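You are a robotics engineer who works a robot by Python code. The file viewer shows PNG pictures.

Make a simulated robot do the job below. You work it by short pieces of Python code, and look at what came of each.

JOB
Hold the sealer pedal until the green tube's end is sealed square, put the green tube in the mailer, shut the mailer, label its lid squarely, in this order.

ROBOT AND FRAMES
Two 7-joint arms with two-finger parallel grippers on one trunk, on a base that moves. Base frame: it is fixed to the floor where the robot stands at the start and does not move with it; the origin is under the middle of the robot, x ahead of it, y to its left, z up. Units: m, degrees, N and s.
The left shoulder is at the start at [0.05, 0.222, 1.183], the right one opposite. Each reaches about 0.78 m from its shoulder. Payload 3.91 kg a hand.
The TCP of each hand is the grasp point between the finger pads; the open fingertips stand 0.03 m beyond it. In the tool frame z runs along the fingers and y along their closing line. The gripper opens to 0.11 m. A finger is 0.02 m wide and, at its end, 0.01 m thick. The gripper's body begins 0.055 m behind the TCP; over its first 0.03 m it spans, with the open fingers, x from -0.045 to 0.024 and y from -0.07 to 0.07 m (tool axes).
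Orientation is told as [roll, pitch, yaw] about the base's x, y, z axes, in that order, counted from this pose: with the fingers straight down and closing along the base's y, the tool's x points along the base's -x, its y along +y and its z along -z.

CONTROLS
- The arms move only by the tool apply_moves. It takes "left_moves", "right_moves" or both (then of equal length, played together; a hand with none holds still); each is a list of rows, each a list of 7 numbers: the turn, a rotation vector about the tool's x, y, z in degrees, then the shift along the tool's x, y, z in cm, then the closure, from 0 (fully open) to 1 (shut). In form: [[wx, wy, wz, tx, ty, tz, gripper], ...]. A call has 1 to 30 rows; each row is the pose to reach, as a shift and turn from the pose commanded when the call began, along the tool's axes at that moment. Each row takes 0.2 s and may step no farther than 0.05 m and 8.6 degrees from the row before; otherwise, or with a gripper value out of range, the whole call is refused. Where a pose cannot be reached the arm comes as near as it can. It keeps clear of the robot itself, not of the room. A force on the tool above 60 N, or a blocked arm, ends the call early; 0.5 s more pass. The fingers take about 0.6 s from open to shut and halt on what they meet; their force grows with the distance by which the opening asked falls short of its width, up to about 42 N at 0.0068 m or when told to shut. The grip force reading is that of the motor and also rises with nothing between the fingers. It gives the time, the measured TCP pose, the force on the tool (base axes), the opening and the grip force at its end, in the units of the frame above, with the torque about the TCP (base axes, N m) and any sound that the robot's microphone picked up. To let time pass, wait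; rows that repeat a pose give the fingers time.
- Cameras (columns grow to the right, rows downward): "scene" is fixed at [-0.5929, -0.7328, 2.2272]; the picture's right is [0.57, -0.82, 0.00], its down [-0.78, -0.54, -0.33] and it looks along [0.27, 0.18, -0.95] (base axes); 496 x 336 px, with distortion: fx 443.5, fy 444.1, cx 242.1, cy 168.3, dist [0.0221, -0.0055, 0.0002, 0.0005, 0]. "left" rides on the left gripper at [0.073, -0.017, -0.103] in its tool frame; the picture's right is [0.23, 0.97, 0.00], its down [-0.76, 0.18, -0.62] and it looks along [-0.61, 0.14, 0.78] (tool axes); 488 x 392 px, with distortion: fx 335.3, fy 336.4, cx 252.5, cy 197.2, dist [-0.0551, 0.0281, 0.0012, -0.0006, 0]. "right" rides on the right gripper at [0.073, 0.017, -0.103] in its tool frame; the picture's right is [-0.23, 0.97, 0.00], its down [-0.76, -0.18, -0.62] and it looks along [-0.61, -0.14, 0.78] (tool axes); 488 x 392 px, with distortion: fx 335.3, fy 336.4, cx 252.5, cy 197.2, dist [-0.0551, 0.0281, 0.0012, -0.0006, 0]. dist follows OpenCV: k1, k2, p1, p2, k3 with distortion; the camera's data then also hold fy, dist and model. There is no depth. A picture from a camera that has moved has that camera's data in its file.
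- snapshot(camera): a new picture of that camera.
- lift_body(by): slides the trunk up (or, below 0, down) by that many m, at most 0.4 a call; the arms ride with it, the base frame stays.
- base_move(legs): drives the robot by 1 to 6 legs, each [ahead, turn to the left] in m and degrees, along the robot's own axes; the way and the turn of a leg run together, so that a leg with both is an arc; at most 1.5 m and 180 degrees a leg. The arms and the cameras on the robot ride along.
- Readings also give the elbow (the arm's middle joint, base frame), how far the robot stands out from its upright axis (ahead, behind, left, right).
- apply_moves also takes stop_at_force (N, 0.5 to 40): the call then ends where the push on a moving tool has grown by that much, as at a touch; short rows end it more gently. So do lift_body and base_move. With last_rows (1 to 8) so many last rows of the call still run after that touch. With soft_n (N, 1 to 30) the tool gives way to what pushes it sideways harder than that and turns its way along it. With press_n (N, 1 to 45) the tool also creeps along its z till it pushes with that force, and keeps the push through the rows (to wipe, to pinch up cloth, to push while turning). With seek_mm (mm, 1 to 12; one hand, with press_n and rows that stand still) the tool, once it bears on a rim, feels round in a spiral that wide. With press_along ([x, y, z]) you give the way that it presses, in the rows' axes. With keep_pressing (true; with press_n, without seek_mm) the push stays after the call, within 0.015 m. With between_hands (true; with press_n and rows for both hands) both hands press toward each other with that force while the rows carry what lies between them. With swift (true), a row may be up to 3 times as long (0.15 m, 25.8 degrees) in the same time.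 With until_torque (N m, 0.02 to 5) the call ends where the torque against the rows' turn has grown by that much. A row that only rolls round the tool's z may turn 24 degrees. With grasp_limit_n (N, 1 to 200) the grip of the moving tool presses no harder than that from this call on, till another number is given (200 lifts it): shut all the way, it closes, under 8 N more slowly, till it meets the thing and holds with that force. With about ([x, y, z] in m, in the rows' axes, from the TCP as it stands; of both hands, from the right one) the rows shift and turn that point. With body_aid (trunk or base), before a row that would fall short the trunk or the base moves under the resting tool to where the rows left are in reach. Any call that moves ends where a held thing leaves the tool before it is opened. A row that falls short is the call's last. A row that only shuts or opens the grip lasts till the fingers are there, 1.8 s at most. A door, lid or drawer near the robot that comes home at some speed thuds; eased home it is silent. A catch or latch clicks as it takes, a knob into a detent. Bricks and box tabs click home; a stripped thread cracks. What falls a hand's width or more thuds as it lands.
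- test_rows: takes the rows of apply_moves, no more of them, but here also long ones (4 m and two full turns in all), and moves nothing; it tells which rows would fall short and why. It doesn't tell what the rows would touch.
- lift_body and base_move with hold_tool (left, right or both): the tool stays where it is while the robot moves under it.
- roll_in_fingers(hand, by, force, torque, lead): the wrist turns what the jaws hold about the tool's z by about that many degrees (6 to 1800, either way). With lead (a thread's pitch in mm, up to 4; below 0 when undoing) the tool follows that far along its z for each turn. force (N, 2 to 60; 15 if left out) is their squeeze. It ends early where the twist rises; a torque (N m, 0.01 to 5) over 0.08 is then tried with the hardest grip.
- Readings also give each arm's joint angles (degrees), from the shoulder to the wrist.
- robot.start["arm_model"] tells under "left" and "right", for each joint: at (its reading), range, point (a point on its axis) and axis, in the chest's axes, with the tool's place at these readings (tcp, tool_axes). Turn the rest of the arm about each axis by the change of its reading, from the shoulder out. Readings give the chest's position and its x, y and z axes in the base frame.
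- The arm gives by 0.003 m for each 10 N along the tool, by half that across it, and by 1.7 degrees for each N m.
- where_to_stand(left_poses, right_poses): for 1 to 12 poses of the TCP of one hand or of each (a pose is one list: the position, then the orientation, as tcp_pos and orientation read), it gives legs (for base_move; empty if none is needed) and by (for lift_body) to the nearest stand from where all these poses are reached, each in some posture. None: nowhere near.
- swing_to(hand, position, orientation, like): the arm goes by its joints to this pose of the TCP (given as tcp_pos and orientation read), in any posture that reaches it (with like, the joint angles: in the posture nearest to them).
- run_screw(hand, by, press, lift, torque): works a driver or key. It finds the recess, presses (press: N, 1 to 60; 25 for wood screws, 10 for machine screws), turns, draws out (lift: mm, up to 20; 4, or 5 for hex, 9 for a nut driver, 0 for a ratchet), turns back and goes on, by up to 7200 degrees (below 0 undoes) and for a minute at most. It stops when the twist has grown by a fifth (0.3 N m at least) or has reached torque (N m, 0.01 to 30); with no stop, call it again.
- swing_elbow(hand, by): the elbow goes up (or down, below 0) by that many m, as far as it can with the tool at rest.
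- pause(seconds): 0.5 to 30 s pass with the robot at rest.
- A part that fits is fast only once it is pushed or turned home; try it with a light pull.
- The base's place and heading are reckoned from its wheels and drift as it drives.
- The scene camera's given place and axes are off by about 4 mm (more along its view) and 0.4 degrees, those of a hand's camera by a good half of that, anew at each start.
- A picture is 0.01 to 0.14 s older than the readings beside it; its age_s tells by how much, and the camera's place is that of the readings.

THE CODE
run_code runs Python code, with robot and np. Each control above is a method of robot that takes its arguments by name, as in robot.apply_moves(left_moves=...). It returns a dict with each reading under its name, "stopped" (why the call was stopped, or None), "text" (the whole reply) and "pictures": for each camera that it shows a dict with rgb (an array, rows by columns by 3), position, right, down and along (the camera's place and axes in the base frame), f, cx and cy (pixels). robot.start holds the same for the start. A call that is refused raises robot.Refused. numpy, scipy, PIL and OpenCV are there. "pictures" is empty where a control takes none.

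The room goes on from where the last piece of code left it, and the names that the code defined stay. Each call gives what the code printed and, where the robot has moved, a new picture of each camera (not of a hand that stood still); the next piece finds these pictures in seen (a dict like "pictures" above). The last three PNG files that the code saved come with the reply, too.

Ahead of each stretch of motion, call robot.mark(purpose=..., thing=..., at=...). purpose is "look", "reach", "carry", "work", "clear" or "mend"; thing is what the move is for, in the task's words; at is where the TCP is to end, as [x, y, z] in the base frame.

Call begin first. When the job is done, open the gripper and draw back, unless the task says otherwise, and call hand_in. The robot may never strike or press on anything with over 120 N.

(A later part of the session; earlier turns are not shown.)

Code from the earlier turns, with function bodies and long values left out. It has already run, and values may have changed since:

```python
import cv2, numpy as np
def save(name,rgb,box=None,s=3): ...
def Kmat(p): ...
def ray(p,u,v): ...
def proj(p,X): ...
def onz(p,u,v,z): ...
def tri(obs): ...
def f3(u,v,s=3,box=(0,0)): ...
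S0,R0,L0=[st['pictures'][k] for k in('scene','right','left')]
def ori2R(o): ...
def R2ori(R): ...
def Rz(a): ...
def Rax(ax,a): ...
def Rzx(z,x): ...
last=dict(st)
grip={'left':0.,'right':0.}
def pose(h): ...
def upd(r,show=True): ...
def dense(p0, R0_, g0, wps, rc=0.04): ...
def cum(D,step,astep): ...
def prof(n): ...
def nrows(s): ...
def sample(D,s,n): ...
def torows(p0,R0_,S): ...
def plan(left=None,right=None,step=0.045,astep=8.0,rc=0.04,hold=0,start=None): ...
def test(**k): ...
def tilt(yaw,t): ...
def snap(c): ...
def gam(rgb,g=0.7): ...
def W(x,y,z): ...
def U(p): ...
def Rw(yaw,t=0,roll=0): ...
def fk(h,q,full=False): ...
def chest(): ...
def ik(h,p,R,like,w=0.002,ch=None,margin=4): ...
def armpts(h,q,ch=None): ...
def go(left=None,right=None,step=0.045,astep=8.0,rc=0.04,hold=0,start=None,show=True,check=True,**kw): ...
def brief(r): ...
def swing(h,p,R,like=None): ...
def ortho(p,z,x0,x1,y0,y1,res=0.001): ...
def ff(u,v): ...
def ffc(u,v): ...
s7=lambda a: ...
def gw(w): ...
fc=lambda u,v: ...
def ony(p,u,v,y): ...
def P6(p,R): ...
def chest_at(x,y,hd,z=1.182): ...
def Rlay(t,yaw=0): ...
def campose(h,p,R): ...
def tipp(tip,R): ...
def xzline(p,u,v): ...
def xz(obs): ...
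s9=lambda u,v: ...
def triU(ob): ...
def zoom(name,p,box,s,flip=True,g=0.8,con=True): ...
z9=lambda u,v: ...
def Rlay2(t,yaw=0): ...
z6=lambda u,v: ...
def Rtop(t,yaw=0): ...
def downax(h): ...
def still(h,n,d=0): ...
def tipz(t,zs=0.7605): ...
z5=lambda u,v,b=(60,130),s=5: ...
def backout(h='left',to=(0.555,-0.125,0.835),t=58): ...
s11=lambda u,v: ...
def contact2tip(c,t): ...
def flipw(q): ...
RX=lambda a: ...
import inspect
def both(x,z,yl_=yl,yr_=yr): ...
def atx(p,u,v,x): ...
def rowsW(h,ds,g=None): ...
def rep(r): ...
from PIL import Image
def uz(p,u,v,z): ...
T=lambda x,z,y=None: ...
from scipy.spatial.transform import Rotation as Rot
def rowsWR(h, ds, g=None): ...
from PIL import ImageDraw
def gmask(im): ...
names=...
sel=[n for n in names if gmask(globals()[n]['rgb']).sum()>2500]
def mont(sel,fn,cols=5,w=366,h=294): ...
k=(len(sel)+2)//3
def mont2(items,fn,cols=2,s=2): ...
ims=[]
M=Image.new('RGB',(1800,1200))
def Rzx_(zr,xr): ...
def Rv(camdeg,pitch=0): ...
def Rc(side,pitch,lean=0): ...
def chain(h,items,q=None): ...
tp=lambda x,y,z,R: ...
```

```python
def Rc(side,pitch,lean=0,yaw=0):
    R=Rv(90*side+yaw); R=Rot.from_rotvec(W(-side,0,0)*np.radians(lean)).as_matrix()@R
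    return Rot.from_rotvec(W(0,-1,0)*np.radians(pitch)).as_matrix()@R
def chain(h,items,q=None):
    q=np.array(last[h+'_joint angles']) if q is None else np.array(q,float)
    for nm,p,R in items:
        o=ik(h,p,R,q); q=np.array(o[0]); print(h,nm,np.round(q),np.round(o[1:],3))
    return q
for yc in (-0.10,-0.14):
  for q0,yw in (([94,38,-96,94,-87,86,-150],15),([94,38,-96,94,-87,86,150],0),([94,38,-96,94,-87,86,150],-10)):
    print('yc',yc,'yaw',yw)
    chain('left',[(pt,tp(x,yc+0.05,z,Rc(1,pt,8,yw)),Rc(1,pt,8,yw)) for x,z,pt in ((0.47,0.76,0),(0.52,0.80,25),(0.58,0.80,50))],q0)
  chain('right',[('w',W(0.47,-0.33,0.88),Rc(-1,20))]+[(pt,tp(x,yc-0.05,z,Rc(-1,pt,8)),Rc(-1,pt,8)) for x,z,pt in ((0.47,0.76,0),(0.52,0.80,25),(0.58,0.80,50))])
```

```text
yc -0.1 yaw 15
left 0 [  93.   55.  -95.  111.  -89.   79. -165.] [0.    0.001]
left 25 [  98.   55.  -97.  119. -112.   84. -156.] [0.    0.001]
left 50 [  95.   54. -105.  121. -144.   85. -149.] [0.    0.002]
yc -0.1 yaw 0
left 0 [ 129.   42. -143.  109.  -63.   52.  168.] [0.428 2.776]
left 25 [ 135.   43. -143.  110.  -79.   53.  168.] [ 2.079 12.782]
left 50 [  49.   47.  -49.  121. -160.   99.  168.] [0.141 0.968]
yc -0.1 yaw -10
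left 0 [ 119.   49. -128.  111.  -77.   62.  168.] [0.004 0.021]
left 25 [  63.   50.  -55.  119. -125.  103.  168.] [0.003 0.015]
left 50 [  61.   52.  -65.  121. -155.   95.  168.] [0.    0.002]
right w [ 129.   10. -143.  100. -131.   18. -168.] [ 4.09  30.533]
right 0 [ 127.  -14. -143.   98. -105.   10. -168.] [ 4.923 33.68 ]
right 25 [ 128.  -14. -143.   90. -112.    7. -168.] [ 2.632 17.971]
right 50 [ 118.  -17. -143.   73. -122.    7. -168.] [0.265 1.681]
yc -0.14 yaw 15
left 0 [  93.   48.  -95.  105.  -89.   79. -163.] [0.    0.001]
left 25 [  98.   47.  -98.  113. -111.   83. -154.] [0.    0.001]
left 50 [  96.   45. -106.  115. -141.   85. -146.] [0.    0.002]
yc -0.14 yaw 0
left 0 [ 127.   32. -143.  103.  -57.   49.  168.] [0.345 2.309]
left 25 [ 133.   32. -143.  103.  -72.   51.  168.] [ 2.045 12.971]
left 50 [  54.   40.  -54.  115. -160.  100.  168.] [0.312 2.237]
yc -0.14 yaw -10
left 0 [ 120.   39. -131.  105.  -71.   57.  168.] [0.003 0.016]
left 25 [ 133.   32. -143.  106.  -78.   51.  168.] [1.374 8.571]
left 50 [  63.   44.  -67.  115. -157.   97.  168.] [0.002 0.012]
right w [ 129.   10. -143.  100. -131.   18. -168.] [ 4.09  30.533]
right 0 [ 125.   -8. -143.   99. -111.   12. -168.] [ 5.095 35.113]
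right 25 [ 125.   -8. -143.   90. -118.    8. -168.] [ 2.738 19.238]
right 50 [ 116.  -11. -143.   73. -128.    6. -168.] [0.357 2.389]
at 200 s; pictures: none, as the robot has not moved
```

```python
def Rside(cam,tipdir,pitch,lean):
    # cam: heading of the camera side; tipdir +1: tips lean toward +Y'
    R=Rv(cam); R=Rot.from_rotvec(W(tipdir,0,0)*np.radians(lean)).as_matrix()@R
    return Rot.from_rotvec(W(0,-1,0)*np.radians(pitch)).as_matrix()@R
print(U(Rside(90,1,0,15)[:,2]))
chain('right',[('w',W(0.47,-0.33,0.87),Rside(90,1,10,15))]+[(pt,tp(x,-0.165,z,Rside(90,1,pt,15)),Rside(90,1,pt,15)) for x,z,pt in ((0.47,0.76,0),(0.52,0.80,25),(0.58,0.80,50),(0.58,0.82,70))])
pl,Rl_=pose('left'); pr,Rr_=pose('right'); gl=grip['left']; gr=grip['right']
Lw=[(pl+W(0,-0.002,0.0035),RX(-0.7)@Rl_,gl),(pl+W(-0.003,-0.004,0.007),RX(-1.5)@Rl_,gl),(pl+W(-0.035,-0.004,0.024),RX(-1.5)@Rl_,gl),(W(0.505,-0.06,0.89),Rtop(35),gw(0.08))]
Rw_=[(pr+W(0,0.004,0.004),RX(1)@Rr_,gr),(pr+W(-0.003,0.008,0.0085),RX(2.5)@Rr_,gr),(pr+W(-0.035,0.004,0.029),RX(2.5)@Rr_,gr),(W(0.50,-0.26,0.89),Rw(0,40),gr),(W(0.47,-0.33,0.87),Rside(90,1,10,15),gw(0.05))]
rows=plan(left=Lw,right=Rw_,step=0.04,rc=0.002)
print({k:len(v) for k,v in rows.items()} if isinstance(rows,dict) else type(rows))
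print(np.round(rows['right_moves'],2) if isinstance(rows,dict) else rows)
print(np.round(rows['left_moves'],2) if isinstance(rows,dict) else rows)
```

```text
[ 0.      0.2588 -0.9659]
right w [ 96.   6. -87.  40. -74.  87. -90.] [0.001 0.004]
right 0 [ 89.  -9. -92.  44. -75.  84. -72.] [0.    0.001]
right 25 [ 91.   1. -90.  64. -87.  62. -65.] [0.001 0.002]
right 50 [  84.    3.  -91.   68. -110.   37.  -59.] [0.    0.003]
right 70 [  68.    8.  -77.   79. -147.   29.  -49.] [0.001 0.005]
{'left_moves': 18, 'right_moves': 18}
[[ -1.27  -0.06   2.15  -0.6    0.78  -1.     0.09]
 [ -1.27  -0.06   2.15  -0.72   0.51  -4.15   0.09]
 [ -0.43   7.18   1.67  -1.47  -0.46  -7.51   0.09]
 [  0.48  15.02   1.15  -2.27  -1.49 -10.79   0.09]
 [  1.97  20.73   4.01  -2.6   -2.32 -12.72   0.11]
 [  4.15  23.45  11.15  -2.34  -2.88 -12.86   0.15]
 [  6.34  26.12  18.3   -2.07  -3.43 -12.99   0.18]
 [  8.53  28.73  25.47  -1.8   -3.99 -13.13   0.22]
 [ 10.73  31.29  32.66  -1.53  -4.55 -13.27   0.26]
 [ 12.93  33.79  39.87  -1.27  -5.1  -13.41   0.29]
 [ 15.13  36.24  47.1   -1.    -5.66 -13.54   0.33]
 [ 17.34  38.62  54.36  -0.73  -6.22 -13.68   0.36]
 [ 19.55  40.94  61.63  -0.46  -6.77 -13.82   0.4 ]
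 [ 21.77  43.2   68.92  -0.2   -7.33 -13.95   0.44]
 [ 23.98  45.39  76.24   0.07  -7.89 -14.09   0.47]
 [ 26.2   47.51  83.57   0.34  -8.44 -14.23   0.51]
 [ 27.76  48.95  88.72   0.52  -8.83 -14.32   0.54]
 [ 28.43  49.56  90.94   0.6   -9.   -14.36   0.55]]
[[ -0.35   0.01  -0.77   0.35   0.24  -0.23   0.09]
 [ -0.62   0.01  -1.37   0.55   0.41  -1.14   0.09]
 [ -0.62   0.01  -1.37   0.63   0.42  -2.36   0.09]
 [ -0.62   0.01  -1.37   0.71   0.43  -3.58   0.09]
 [ -0.57  -1.41  -1.32   0.92   0.63  -4.54   0.1 ]
 [ -0.49  -3.85  -1.23   1.21   0.97  -5.17   0.12]
 [ -0.4   -6.29  -1.14   1.51   1.31  -5.81   0.13]
 [ -0.32  -8.73  -1.05   1.8    1.65  -6.44   0.15]
 [ -0.24 -11.17  -0.97   2.1    1.99  -7.07   0.16]
 [ -0.16 -13.61  -0.88   2.39   2.33  -7.7    0.17]
 [ -0.07 -16.06  -0.79   2.69   2.67  -8.33   0.19]
 [  0.01 -18.5   -0.7    2.98   3.01  -8.96   0.2 ]
 [  0.09 -20.94  -0.61   3.28   3.35  -9.6    0.22]
 [  0.18 -23.38  -0.52   3.57   3.69 -10.23   0.23]
 [  0.26 -25.82  -0.43   3.87   4.03 -10.86   0.25]
 [  0.34 -28.26  -0.34   4.16   4.37 -11.49   0.26]
 [  0.4  -29.97  -0.27   4.37   4.61 -11.93   0.27]
 [  0.43 -30.7   -0.25   4.46   4.71 -12.12   0.27]]
at 200 s; pictures: none, as the robot has not moved
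```

```python
robot.mark(purpose='mend',thing='green tube',at=list(map(float,Lw[-1][0])))
r=go(left=Lw,right=Rw_,step=0.04,rc=0.002); rep(r)
ps={c:snap(c) for c in ['left','right','scene']}; L38=ps['left']; S38=ps['scene']
zoom('a.png',ps['left'],(0,0,488,392),3,False)
zoom('c.png',ps['scene'],(250,0,350,60),14,False)
```

```text
t 204.6 stopped: None
left U [ 0.5106 -0.0586  0.8814] ori [ -2.5  33.5 179.3] F [ 0.4 -0.8  0. ] w 0.0796 g 0.0 q [112.1, 43.6, -104.6, 115.1, -107.3, 94.5, 103.7]
right U [ 0.4699 -0.3316  0.8651] ori [  8.8  12.1 -88.6] F [-0.5 -0.1 -0.1] w 0.0495 g 0.1 q [104.7, 3.6, -112.0, 40.7, -52.1, 79.7, -92.6]
left tip [ 0.5271 -0.0575  0.8564] F [ 0.4 -0.8  0. ] T [-0.   -0.02  0.01] w 0.0796
right tip [ 0.4743 -0.3253  0.8361] F [-0.5 -0.1 -0.1] T [-0.03 -0.02  0.  ] w 0.0495
t 204.6 None
at 205 s; pictures: scene, right, left, a.png, c.png
```

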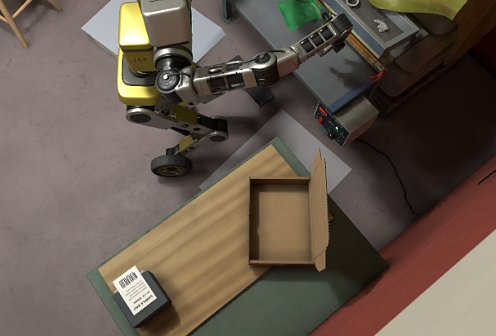

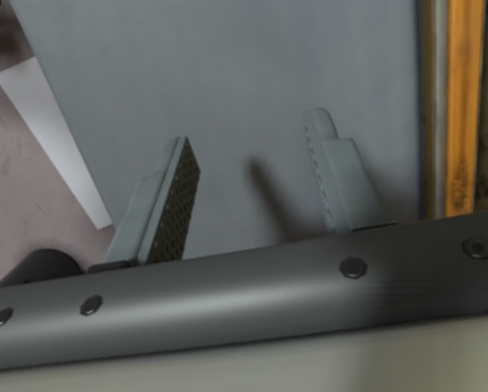

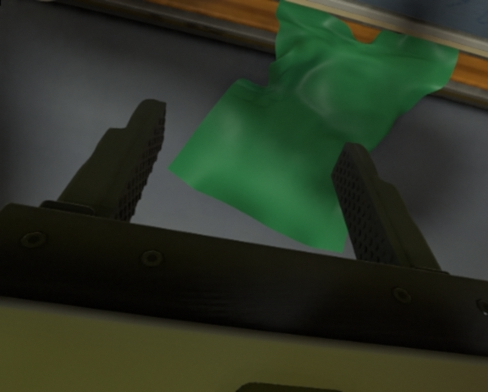

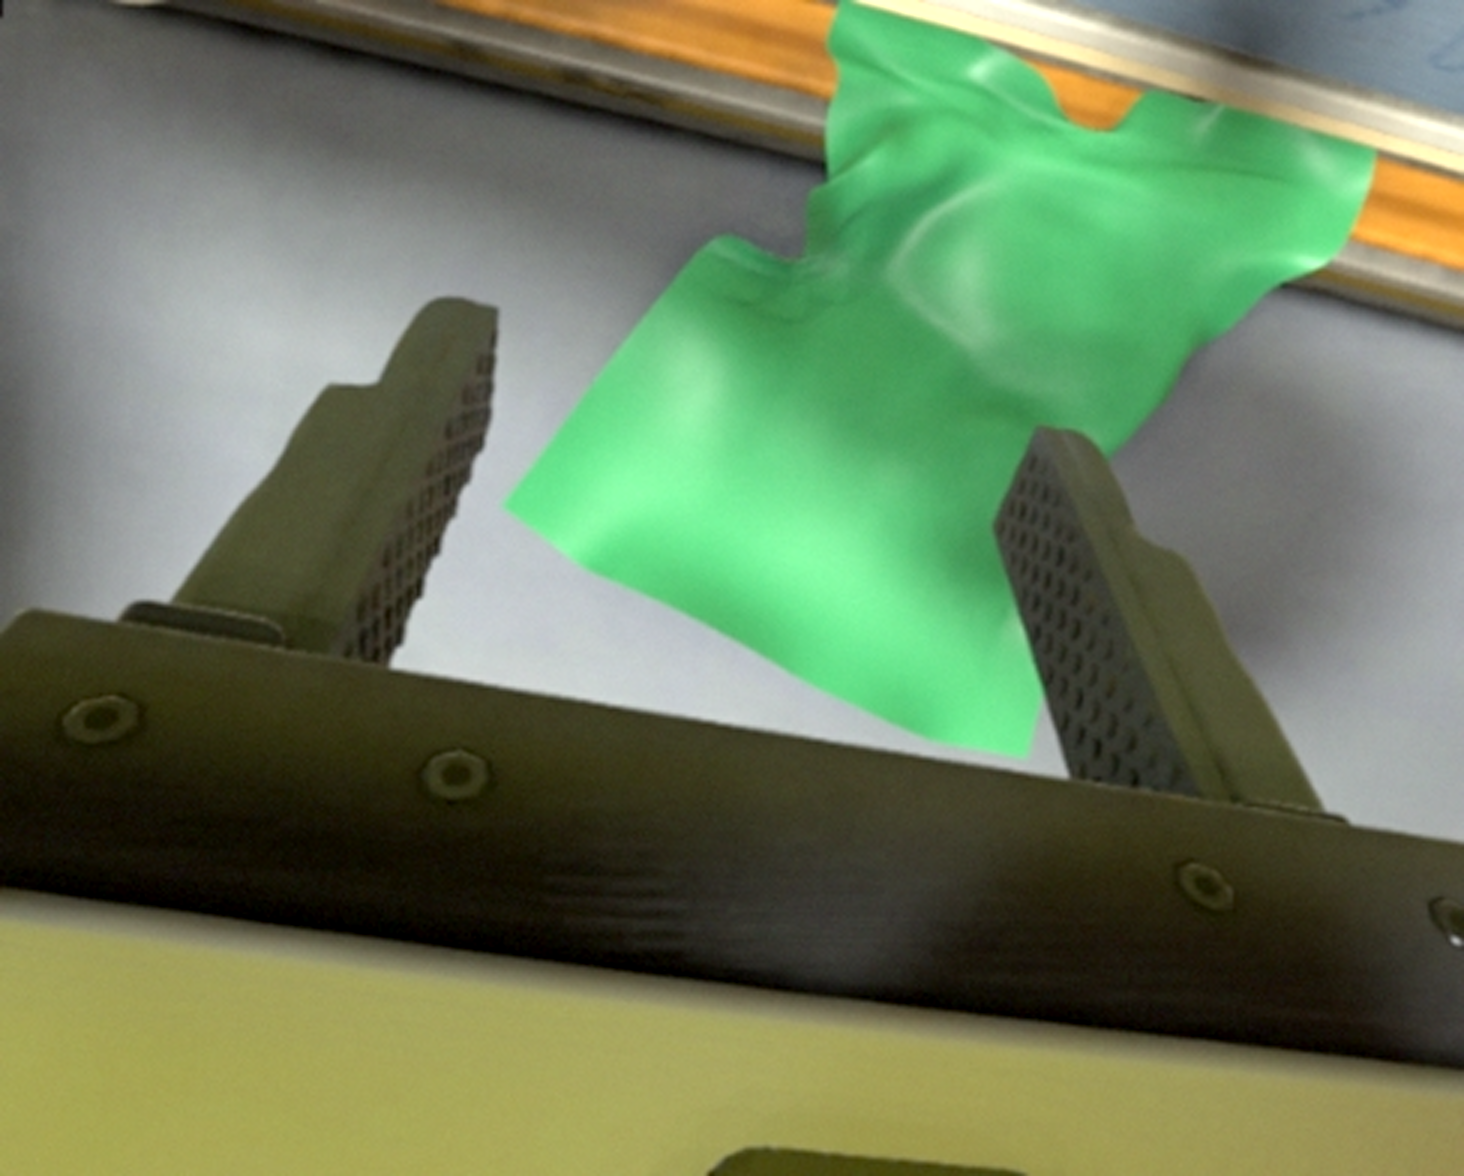

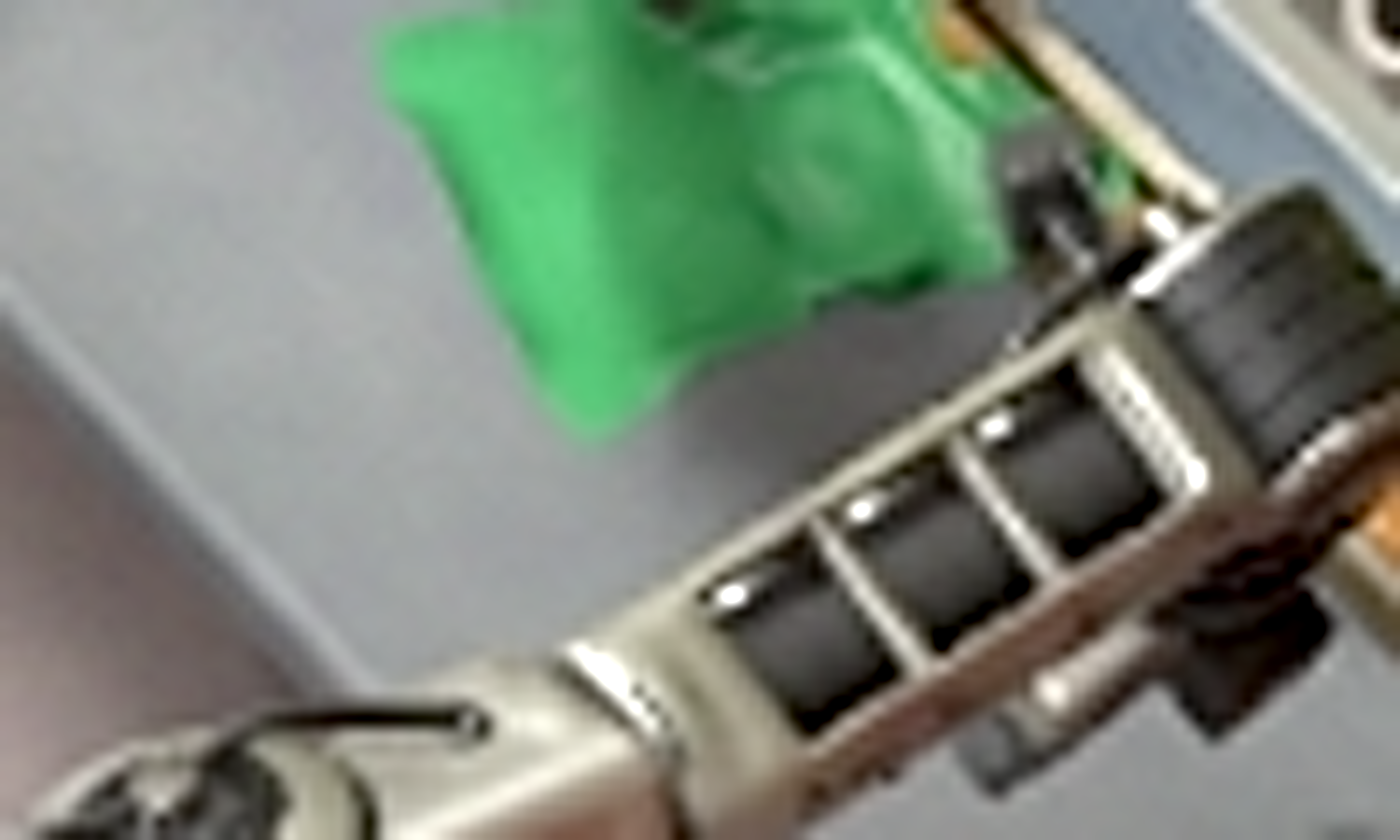

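```python
p=L38;s=S38
pts=[('tail+',(503,505)),('t1',(585,567)),('t2',(700,620)),('t3',(830,695)),('t4',(930,738)),('tail-',(1029,758)),('r0',(1043,690)),('r1',(1110,455)),('r2',(1200,345)),('r3',(1275,290)),('r4',(1330,265)),('r5',(1377,150)),('l1',(718,237)),('l2',(800,260)),('l3',(810,192)),('l4',(828,175)),('l5',(830,40))]
for nm,(u,v) in pts: print(nm,uz(p,u/3,v/3,0.762),uz(p,u/3,v/3,0.78))
print(triU([(p,503/3,505/3),(s,250+368/14,35/14)]),triU([(p,1029/3,758/3),(s,250+595/14,450/14)]))
# original width
for n,uv in (('R5',None),):
    pp=globals()[n]; m=gmask(pp['rgb']); vv,uu=np.nonzero(m)
    P=np.array([U(onz(pp,u,v,0.851)) for u,v in zip(uu[::7],vv[::7])]); print(n,P.min(0),P.max(0))
m=gmask(S0['rgb']); m[:140]=0; m[210:]=0; m[:,:220]=0; m[:,310:]=0; vv,uu=np.nonzero(m&(S0['rgb'][...,1]>100))
P=np.array([U(onz(S0,u,v,0.851)) for u,v in zip(uu,vv)]); print(P.min(0),P.max(0))
o=ortho(L38,0.765,0.42,0.66,-0.24,0.04,0.00025); save('a.png',o) if isinstance(o,np.ndarray) else print(type(o))
```

```text
tail+ [ 0.5033 -0.009   0.762 ] [ 0.504  -0.0117  0.78  ]
t1 [ 0.4925 -0.0309  0.762 ] [ 0.494  -0.0321  0.78  ]
t2 [ 0.4851 -0.0608  0.762 ] [ 0.4872 -0.0598  0.78  ]
t3 [ 0.4728 -0.0964  0.762 ] [ 0.4758 -0.0928  0.78  ]
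t4 [ 0.4667 -0.1241  0.762 ] [ 0.4701 -0.1184  0.78  ]
tail- [ 0.4662 -0.151   0.762 ] [ 0.4697 -0.1434  0.78  ]
r0 [ 0.4842 -0.1506  0.762 ] [ 0.4863 -0.143   0.78  ]
r1 [ 0.546  -0.1543  0.762 ] [ 0.5436 -0.1464  0.78  ]
r2 [ 0.5781 -0.1715  0.762 ] [ 0.5733 -0.1624  0.78  ]
r3 [ 0.5962 -0.1882  0.762 ] [ 0.5901 -0.1778  0.78  ]
r4 [ 0.6058 -0.2014  0.762 ] [ 0.599  -0.1901  0.78  ]
r5 [ 0.6369 -0.2071  0.762 ] [ 0.6278 -0.1953  0.78  ]
l1 [ 0.5762 -0.0469  0.762 ] [ 0.5716 -0.0469  0.78  ]
l2 [ 0.5753 -0.0673  0.762 ] [ 0.5707 -0.0658  0.78  ]
l3 [ 0.5916 -0.0664  0.762 ] [ 0.5858 -0.0649  0.78  ]
l4 [ 0.5965 -0.0698  0.762 ] [ 0.5904 -0.0681  0.78  ]
l5 [ 0.6277 -0.0638  0.762 ] [ 0.6193 -0.0625  0.78  ]
(array([ 0.5028, -0.0082,  0.7617]), 0.0008) (array([ 0.466 , -0.1527,  0.7588]), 0.0005)
R5 [-0.0968 -0.6278  0.851 ] [ 0.0616 -0.5207  0.851 ]
[-0.0988 -0.6269  0.851 ] [ 0.0576 -0.5227  0.851 ]
at 205 s; pictures: none, as the robot has not moved
```

```python
def Rvt(cam,t):  # tilt about the closing line, tips toward the camera side
    return Rot.from_rotvec(np.array([0,0,1.])*np.radians(cam)).as_matrix()@Rv(0,t)
g=gw(0.08)
R0_=Rvt(-14.5,14); c0_=np.array([0.529,-0.0915])
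def ctp(c,z,R):  # TCP so that the lowest fingertip corner is at height z
    t=np.arccos(-R[2,2]); return tipp(np.array([c[0],c[1],z+0.01*np.sin(t)]),R)
robot.mark(purpose='reach',thing='green tube',at=list(map(float,ctp(c0_,0.762,R0_))))
r=go(left=[(ctp(c0_,0.785,R0_),R0_,g),(ctp(c0_,0.765,R0_),R0_,g)],step=0.03,rc=0.01); rep(r)
r=robot.apply_moves(left_moves=still('left',3),press_n=14,press_along=downax('left'),keep_pressing=True); rep(r)
L39=snap('left'); zoom('a.png',L39,(0,0,488,392),3,False)
```

```text
t 206.1 stopped: None
left U [ 0.5208 -0.0918  0.7958] ori [ -0.2  13.9 165.3] F [ 0.   0.  -0.1] w 0.0796 g 0.1 q [100.2, 42.5, -104.2, 100.6, -97.8, 78.7, 78.9]
right U [ 0.4699 -0.3316  0.865 ] ori [  8.8  12.1 -88.6] F [-0.   0.1 -0.4] w 0.0495 g 0.0 q [104.5, 3.7, -112.1, 40.9, -52.2, 79.4, -92.5]
left tip [ 0.5278 -0.0935  0.7667] F [ 0.   0.  -0.1] T [ 0.05  0.02 -0.01] w 0.0796
right tip [ 0.4743 -0.3253  0.836 ] F [-0.   0.1 -0.4] T [ 0.02 -0.02  0.  ] w 0.0495
t 206.1 None
left tip [ 0.5295 -0.0944  0.7636] F [-0.5  3.6 15.7] T [0.12 0.06 0.01] w 0.0795
right tip [ 0.4746 -0.3252  0.8365] F [ 1.1 -0.3  0.2] T [0.02 0.03 0.02] w 0.0495
t 207.2 None
at 207 s; pictures: scene, left, a.png
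```

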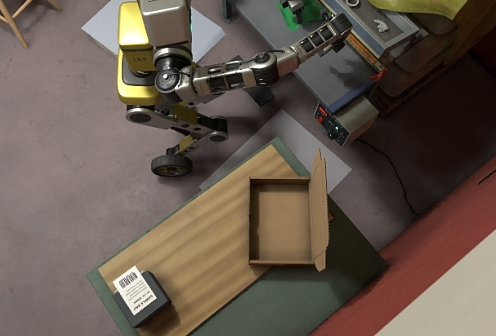

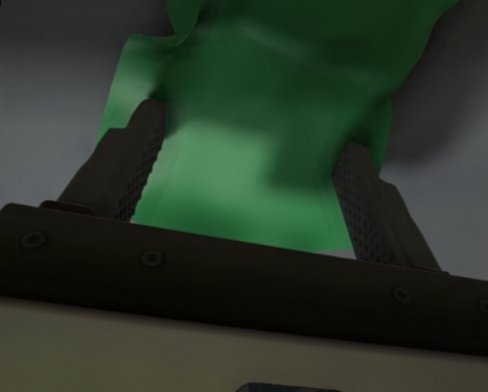

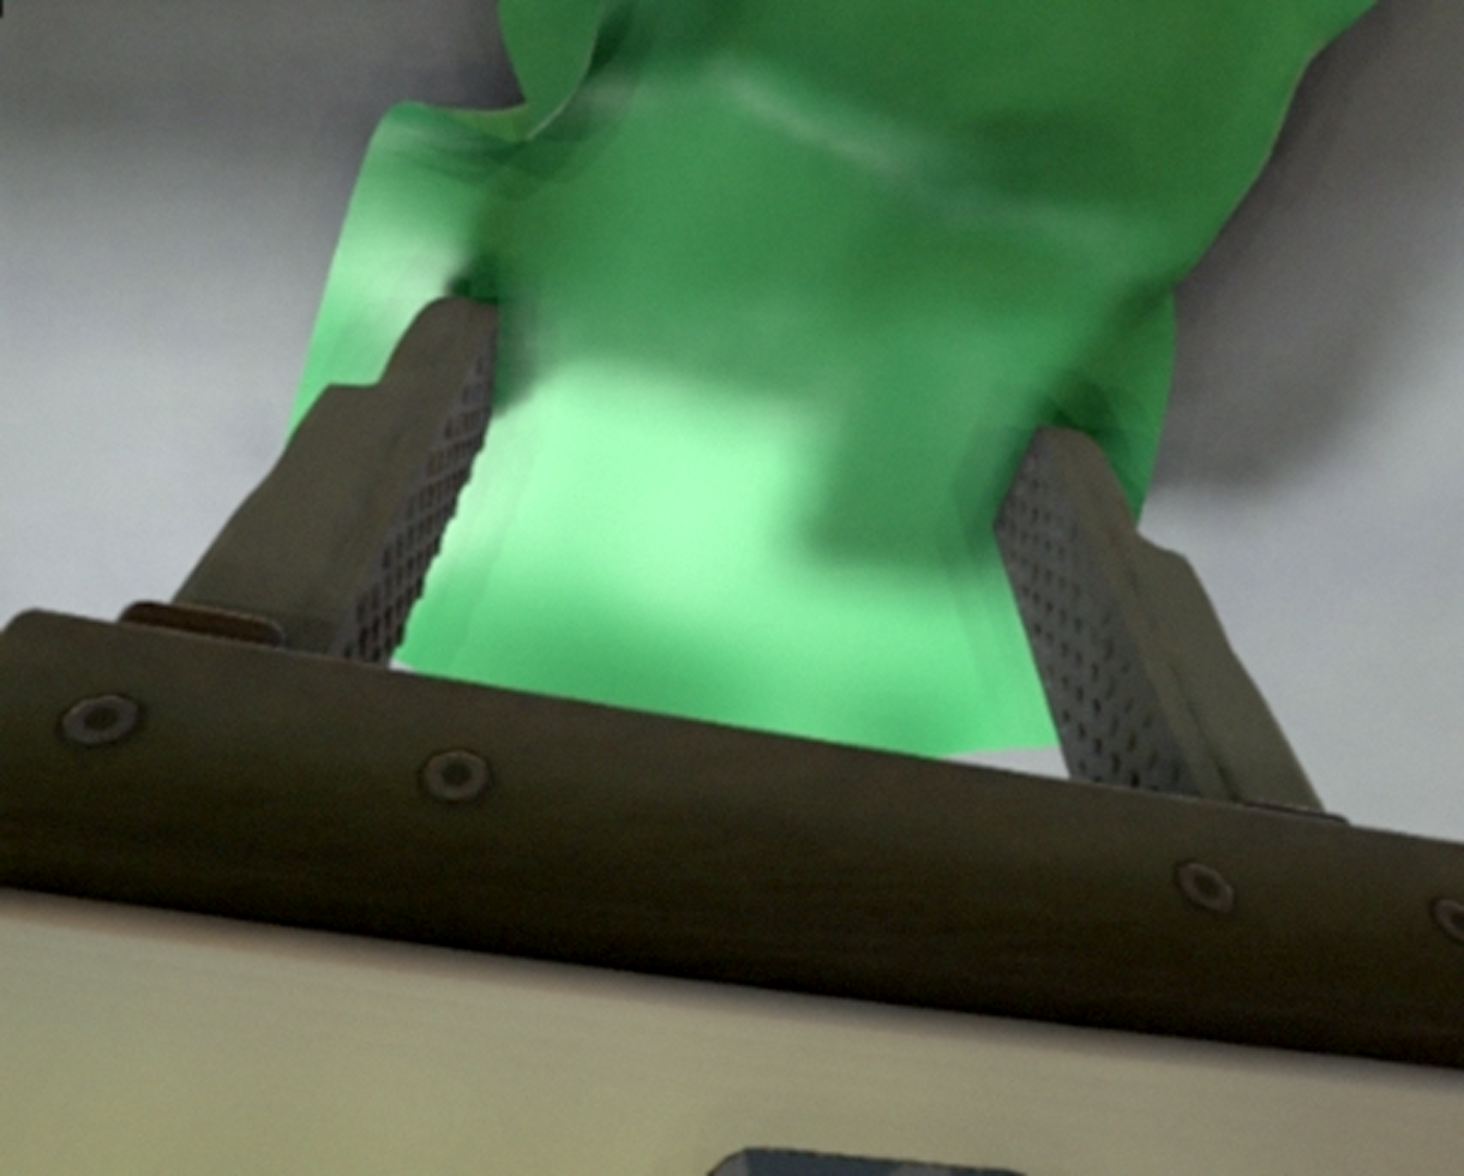

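```python
def relrows(h,poses,g=None):
    p,R=pose(h); g=grip[h] if g is None else g
    return [[*map(float,np.degrees(Rot.from_matrix(R.T@R_).as_rotvec())),*map(float,100*R.T@(p_-p)),g] for p_,R_ in poses]
p,R=pose('left'); zt=0.7612
P=[]
for k in range(1,12):
    f=min(1,k/5); a=-14.5-[2,6,12,19,26.5,34.5,42.5,50.5,58.5,66.5,74.5][k-1]
    c=np.array([0.5295,-0.0944])*(1-f)+f*np.array([0.50,-0.10])
    Rk=Rvt(a,14*(1-f)); P.append((ctp(c,zt,Rk),Rk))
rows=relrows('left',P)
robot.mark(purpose='mend',thing='green tube',at=list(map(float,P[-1][0])))
r=robot.apply_moves(left_moves=rows,press_n=13,press_along=downax('left'),keep_pressing=True); rep(r); brief(r)
L40=snap('left'); zoom('a.png',L40,(0,0,488,392),3,False)
S40=snap('scene'); zoom('c.png',S40,(250,0,350,60),14,False)
```

```text
left tip [ 0.4996 -0.1005  0.7609] F [-0.1  0.1 14.5] T [0.09 0.03 0.13] w 0.0796
right tip [ 0.4747 -0.3255  0.8365] F [ 0.5 -0.2  0.3] T [-0.02 -0.01  0.  ] w 0.0495
t 209.8 None
t 209.8 stopped: None
left U [ 0.4996 -0.1004  0.7909] ori [ 0.1  0.2 91.4] F [-0.1  0.1 14.5] w 0.0796 g 0.1 q [95.6, 39.1, -98.6, 91.9, -85.8, 84.6, -1.5]
right U [ 0.4703 -0.3318  0.8655] ori [  8.9  12.1 -88.6] F [ 0.5 -0.2  0.3] w 0.0495 g 0.0 q [104.5, 3.7, -112.1, 40.8, -52.2, 79.4, -92.6]
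at 210 s; pictures: scene, left, a.png, c.png
```

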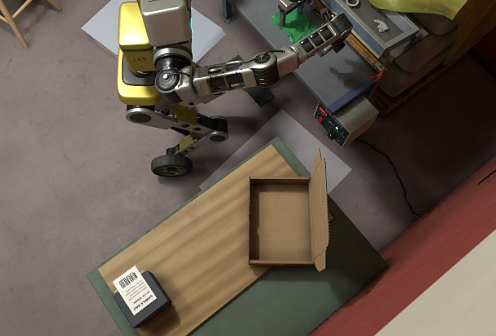

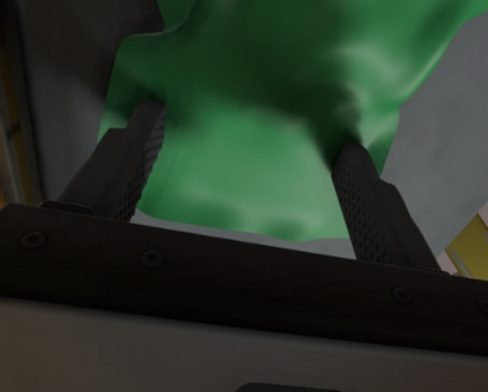

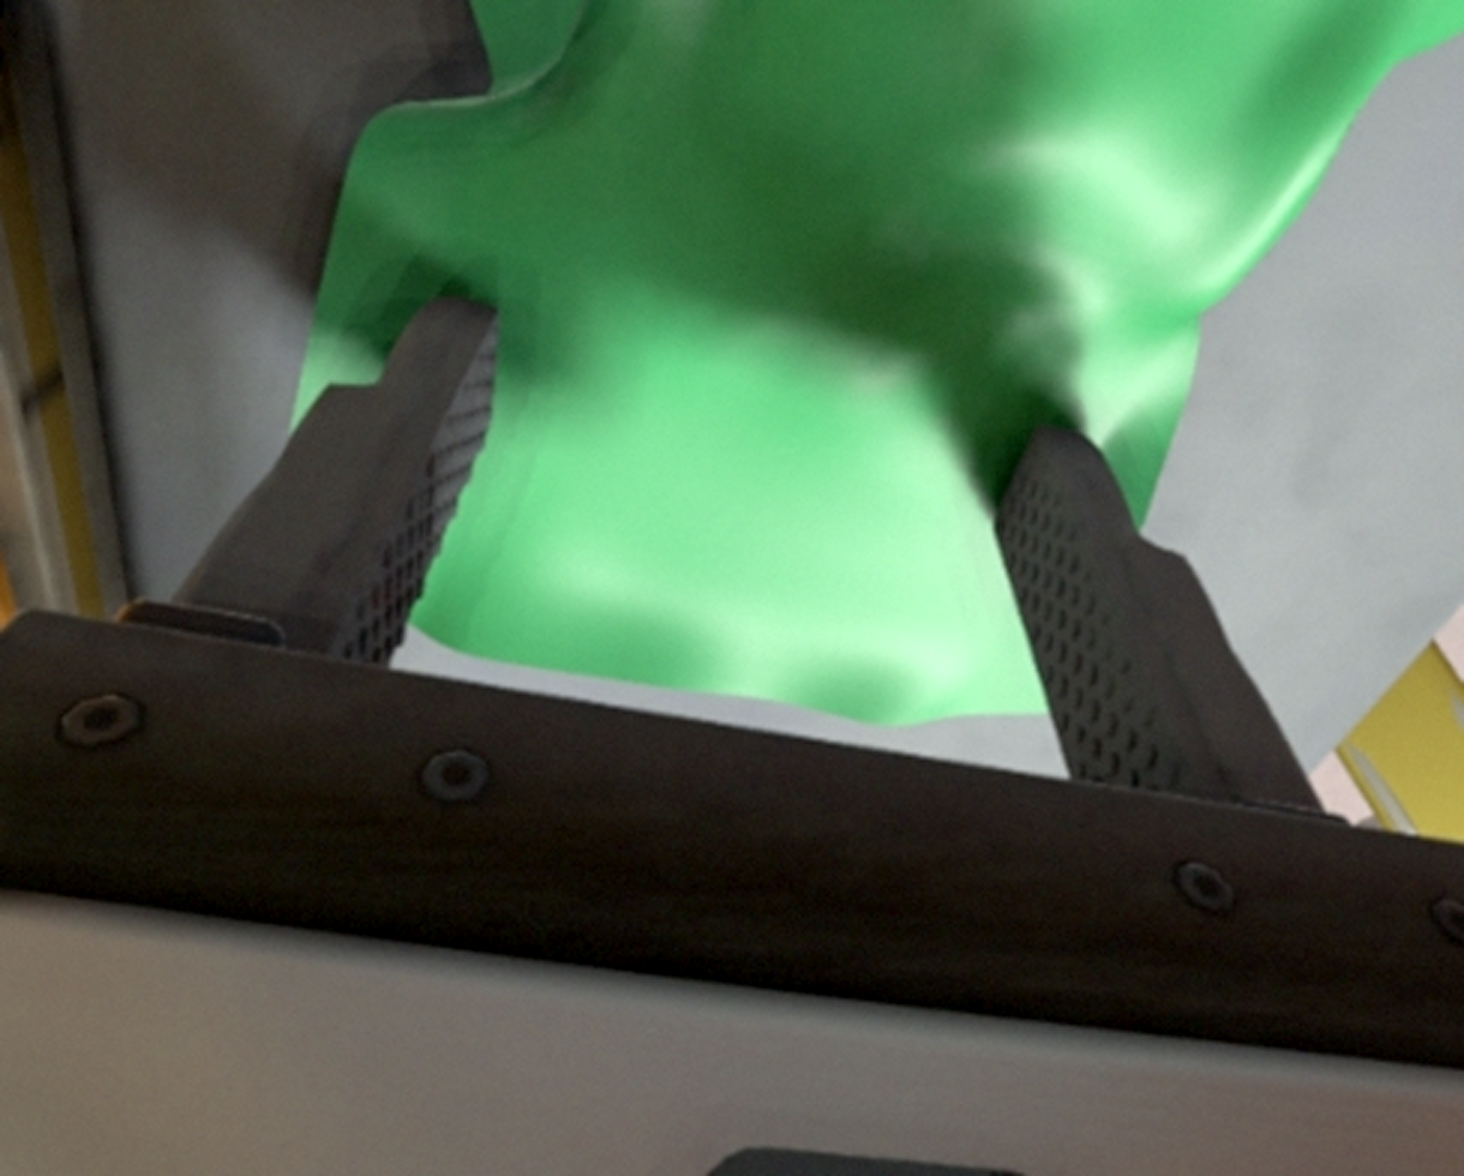

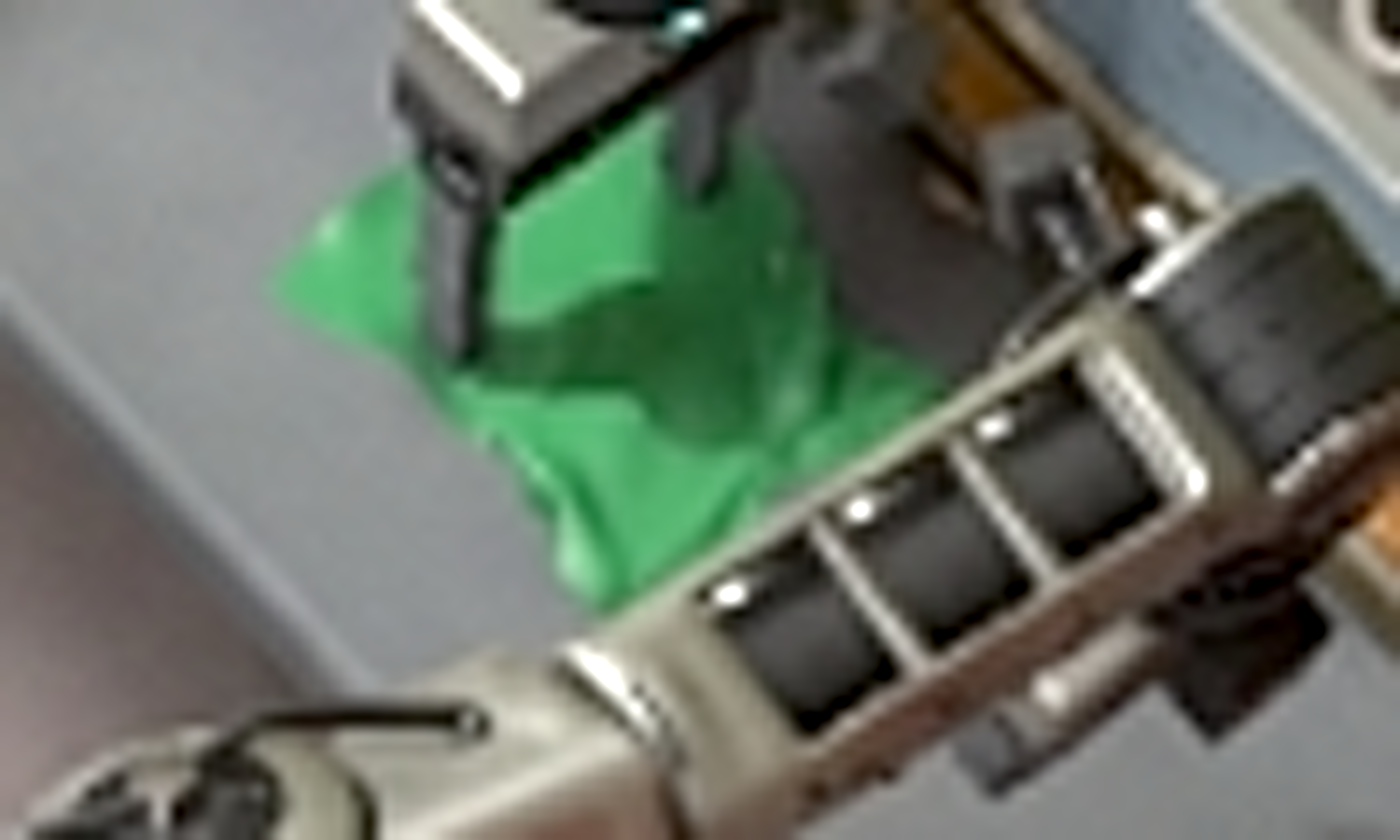

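```python
p,R=pose('left')
P=[]
for k,da in enumerate([6,17,30,43,56,69,80,87,91]):
    f=(k+1)/9; Rk=Rv(-88.6-da); P.append((ctp(np.array([0.4996,-0.1004-0.01*f]),0.7609,Rk),Rk))
rows=relrows('left',P)
for r_ in rows: r_[0]=r_[1]=0.0
robot.mark(purpose='mend',thing='green tube',at=list(map(float,P[-1][0])))
try:
    r=robot.apply_moves(left_moves=rows,press_n=13,press_along=[0,0,1],keep_pressing=True)
except robot.Refused as e:
    print(e)
    P=[]
    for k,da in enumerate([4,11,19,27.3,35.6,44,52.3,60.6,69,77,84,89,91]):
        f=(k+1)/13; Rk=Rv(-88.6-da); P.append((ctp(np.array([0.4996,-0.1004-0.01*f]),0.7609,Rk),Rk))
    r=robot.apply_moves(left_moves=relrows('left',P),press_n=13,press_along=[0,0,1],keep_pressing=True)
rep(r); brief(r)
L41=snap('left'); zoom('a.png',L41,(0,0,488,392),3)
S41=snap('scene'); zoom('c.png',S41,(250,0,350,60),14,False)
```

```text
left tip [ 0.5003 -0.1097  0.7605] F [ 0.1  0.3 11.4] T [ 0.08 -0.05  0.1 ] w 0.0796
right tip [ 0.4748 -0.3254  0.8365] F [-0.2  1.1 -0.3] T [-0.01 -0.01  0.01] w 0.0495
t 212.0 None
t 212.0 stopped: None
left U [ 0.5003 -0.1096  0.7905] ori [-0.1  0.   0.4] F [ 0.1  0.3 11.4] w 0.0796 g 0.0 q [93.1, 37.4, -95.1, 90.0, -87.4, 86.8, -92.7]
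right U [ 0.4703 -0.3317  0.8655] ori [  8.9  12.1 -88.6] F [-0.2  1.1 -0.3] w 0.0495 g 0.1 q [104.5, 3.7, -112.1, 40.8, -52.2, 79.4, -92.6]
at 212 s; pictures: scene, left, a.png, c.png
```

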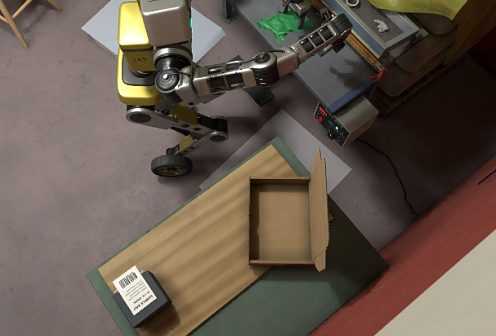

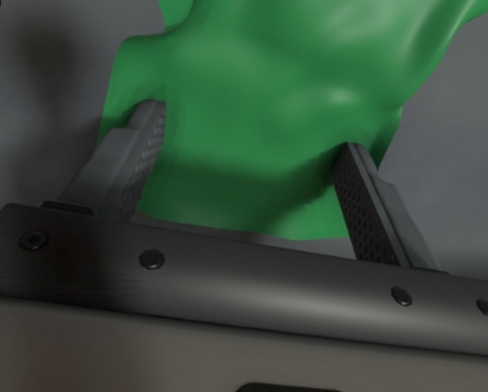

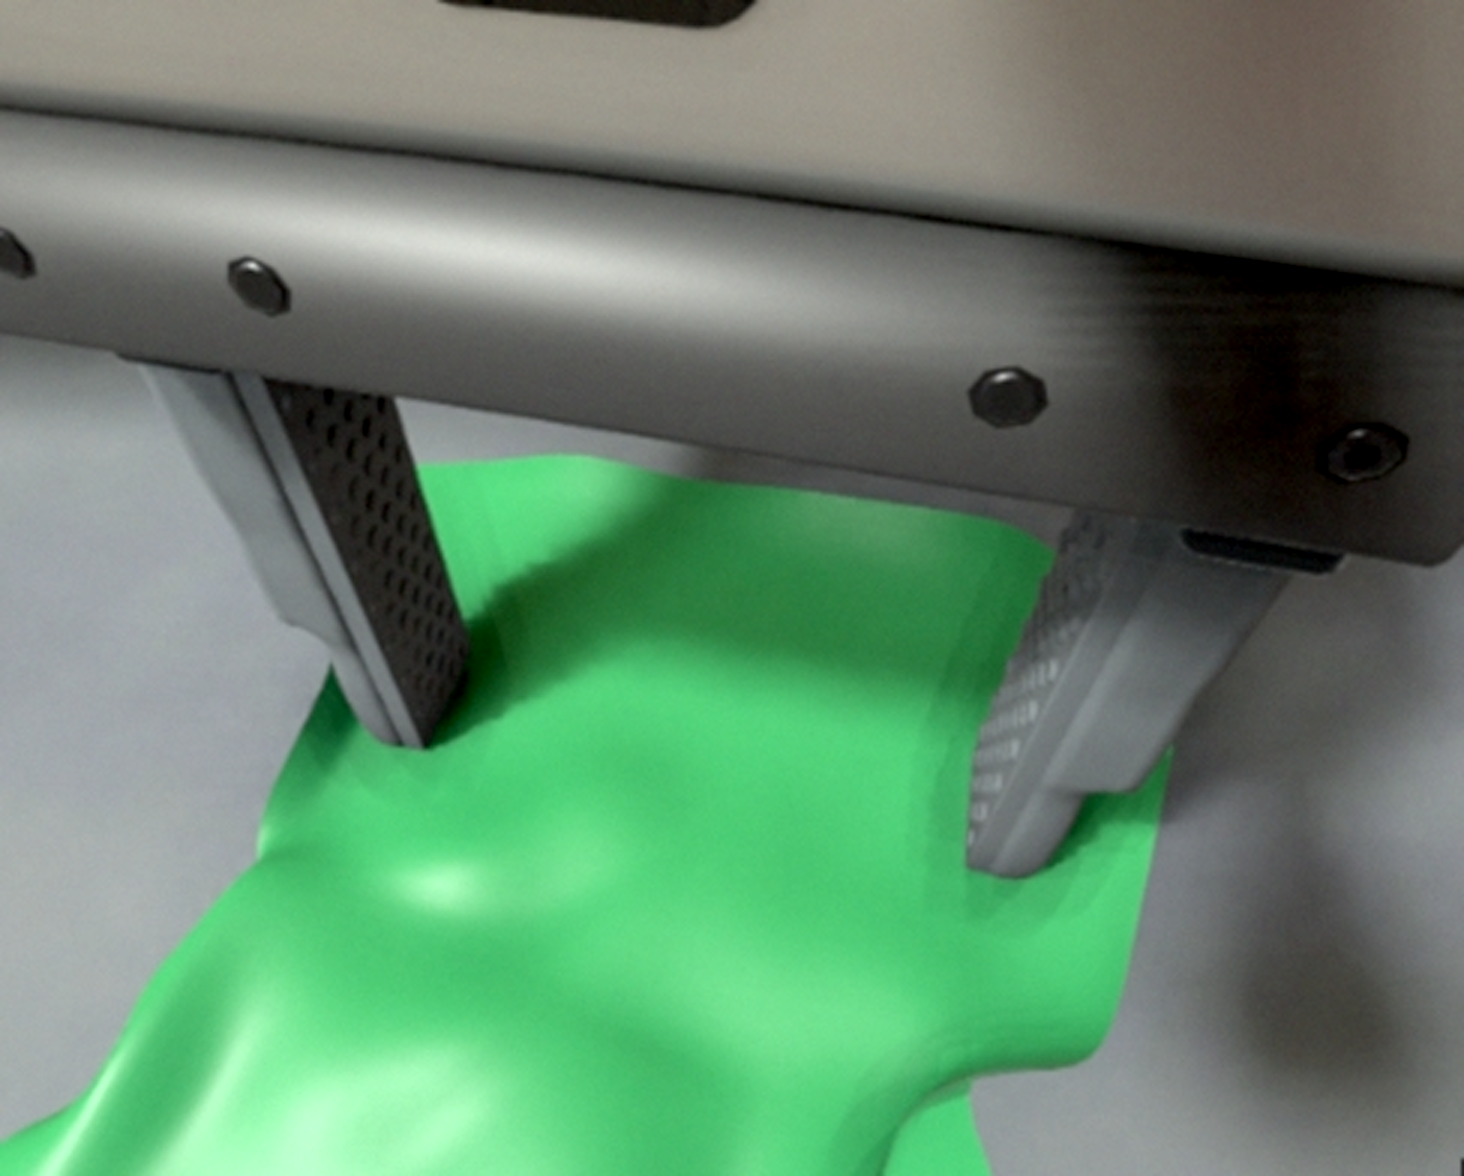

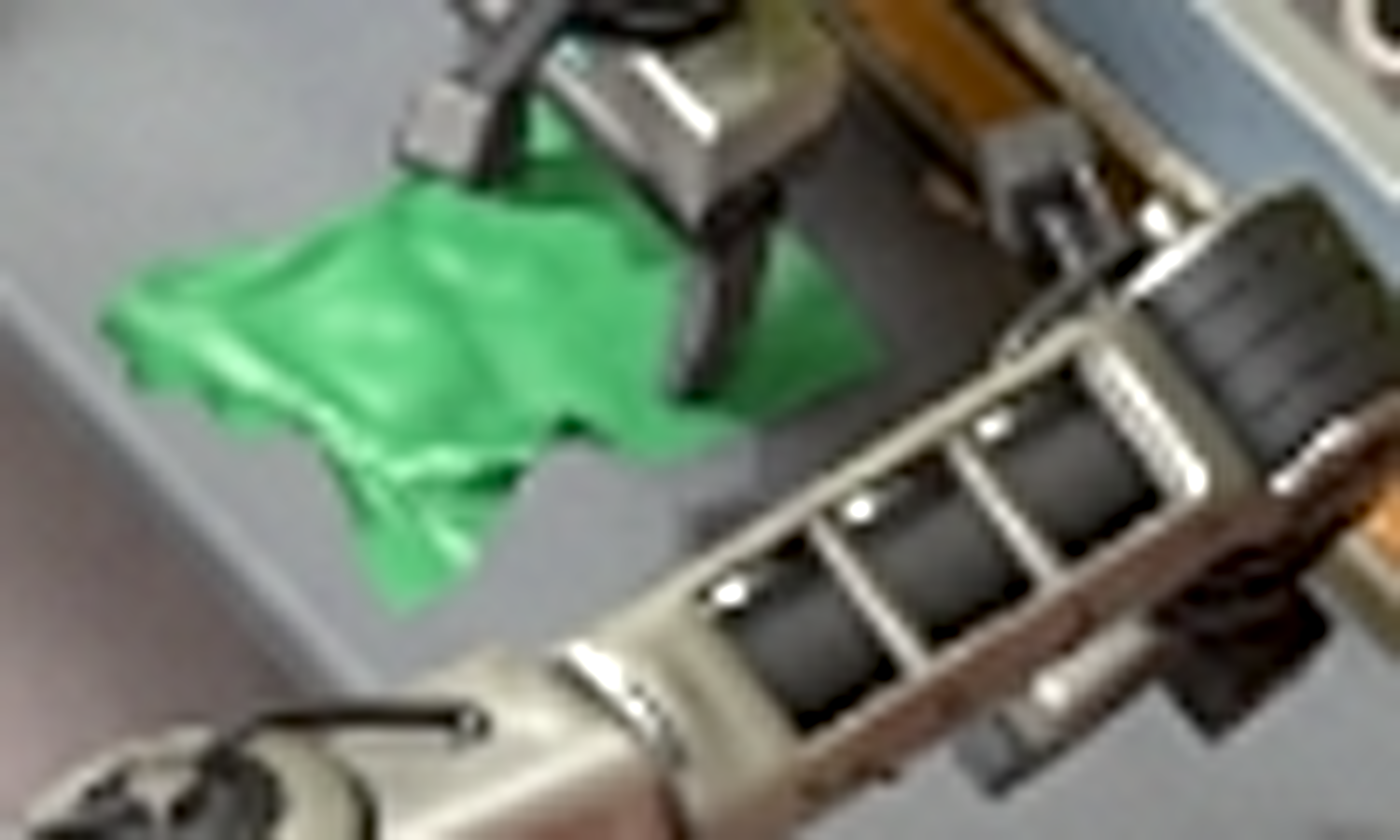

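```python
p,R=pose('left')
g0=grip['left']; rows=[[0,0,0,0.0,-0.05*k,0,float(g0*(1-k/4))] for k in range(1,5)]
print(rows,U(R[:,1]))
robot.mark(purpose='mend',thing='green tube',at=list(map(float,p)))
r=robot.apply_moves(left_moves=rows,press_n=12,press_along=[0,0,1],keep_pressing=True); grip['left']=0.0
rep(r); print(r['left_grasp_force'])
L42=snap('left'); zoom('a.png',L42,(0,0,488,392),3)
S42=snap('scene'); zoom('c.png',S42,(250,0,350,60),14,False)
```

```text
[[0, 0, 0, 0.0, -0.05, 0, 0.20602901178603808], [0, 0, 0, 0.0, -0.1, 0, 0.1373526745240254], [0, 0, 0, 0.0, -0.15000000000000002, 0, 0.0686763372620127], [0, 0, 0, 0.0, -0.2, 0, 0.0]] [-0.007   1.     -0.0017]
left tip [ 0.4991 -0.1115  0.7614] F [-0.1  0.6 12.5] T [ 0.19 -0.09 -0.02] w 0.1098
right tip [ 0.4748 -0.3255  0.8366] F [-0.5 -0.4 -0.3] T [0.   0.02 0.  ] w 0.0495
t 213.8 None
0.1
at 214 s; pictures: scene, left, a.png, c.png
```

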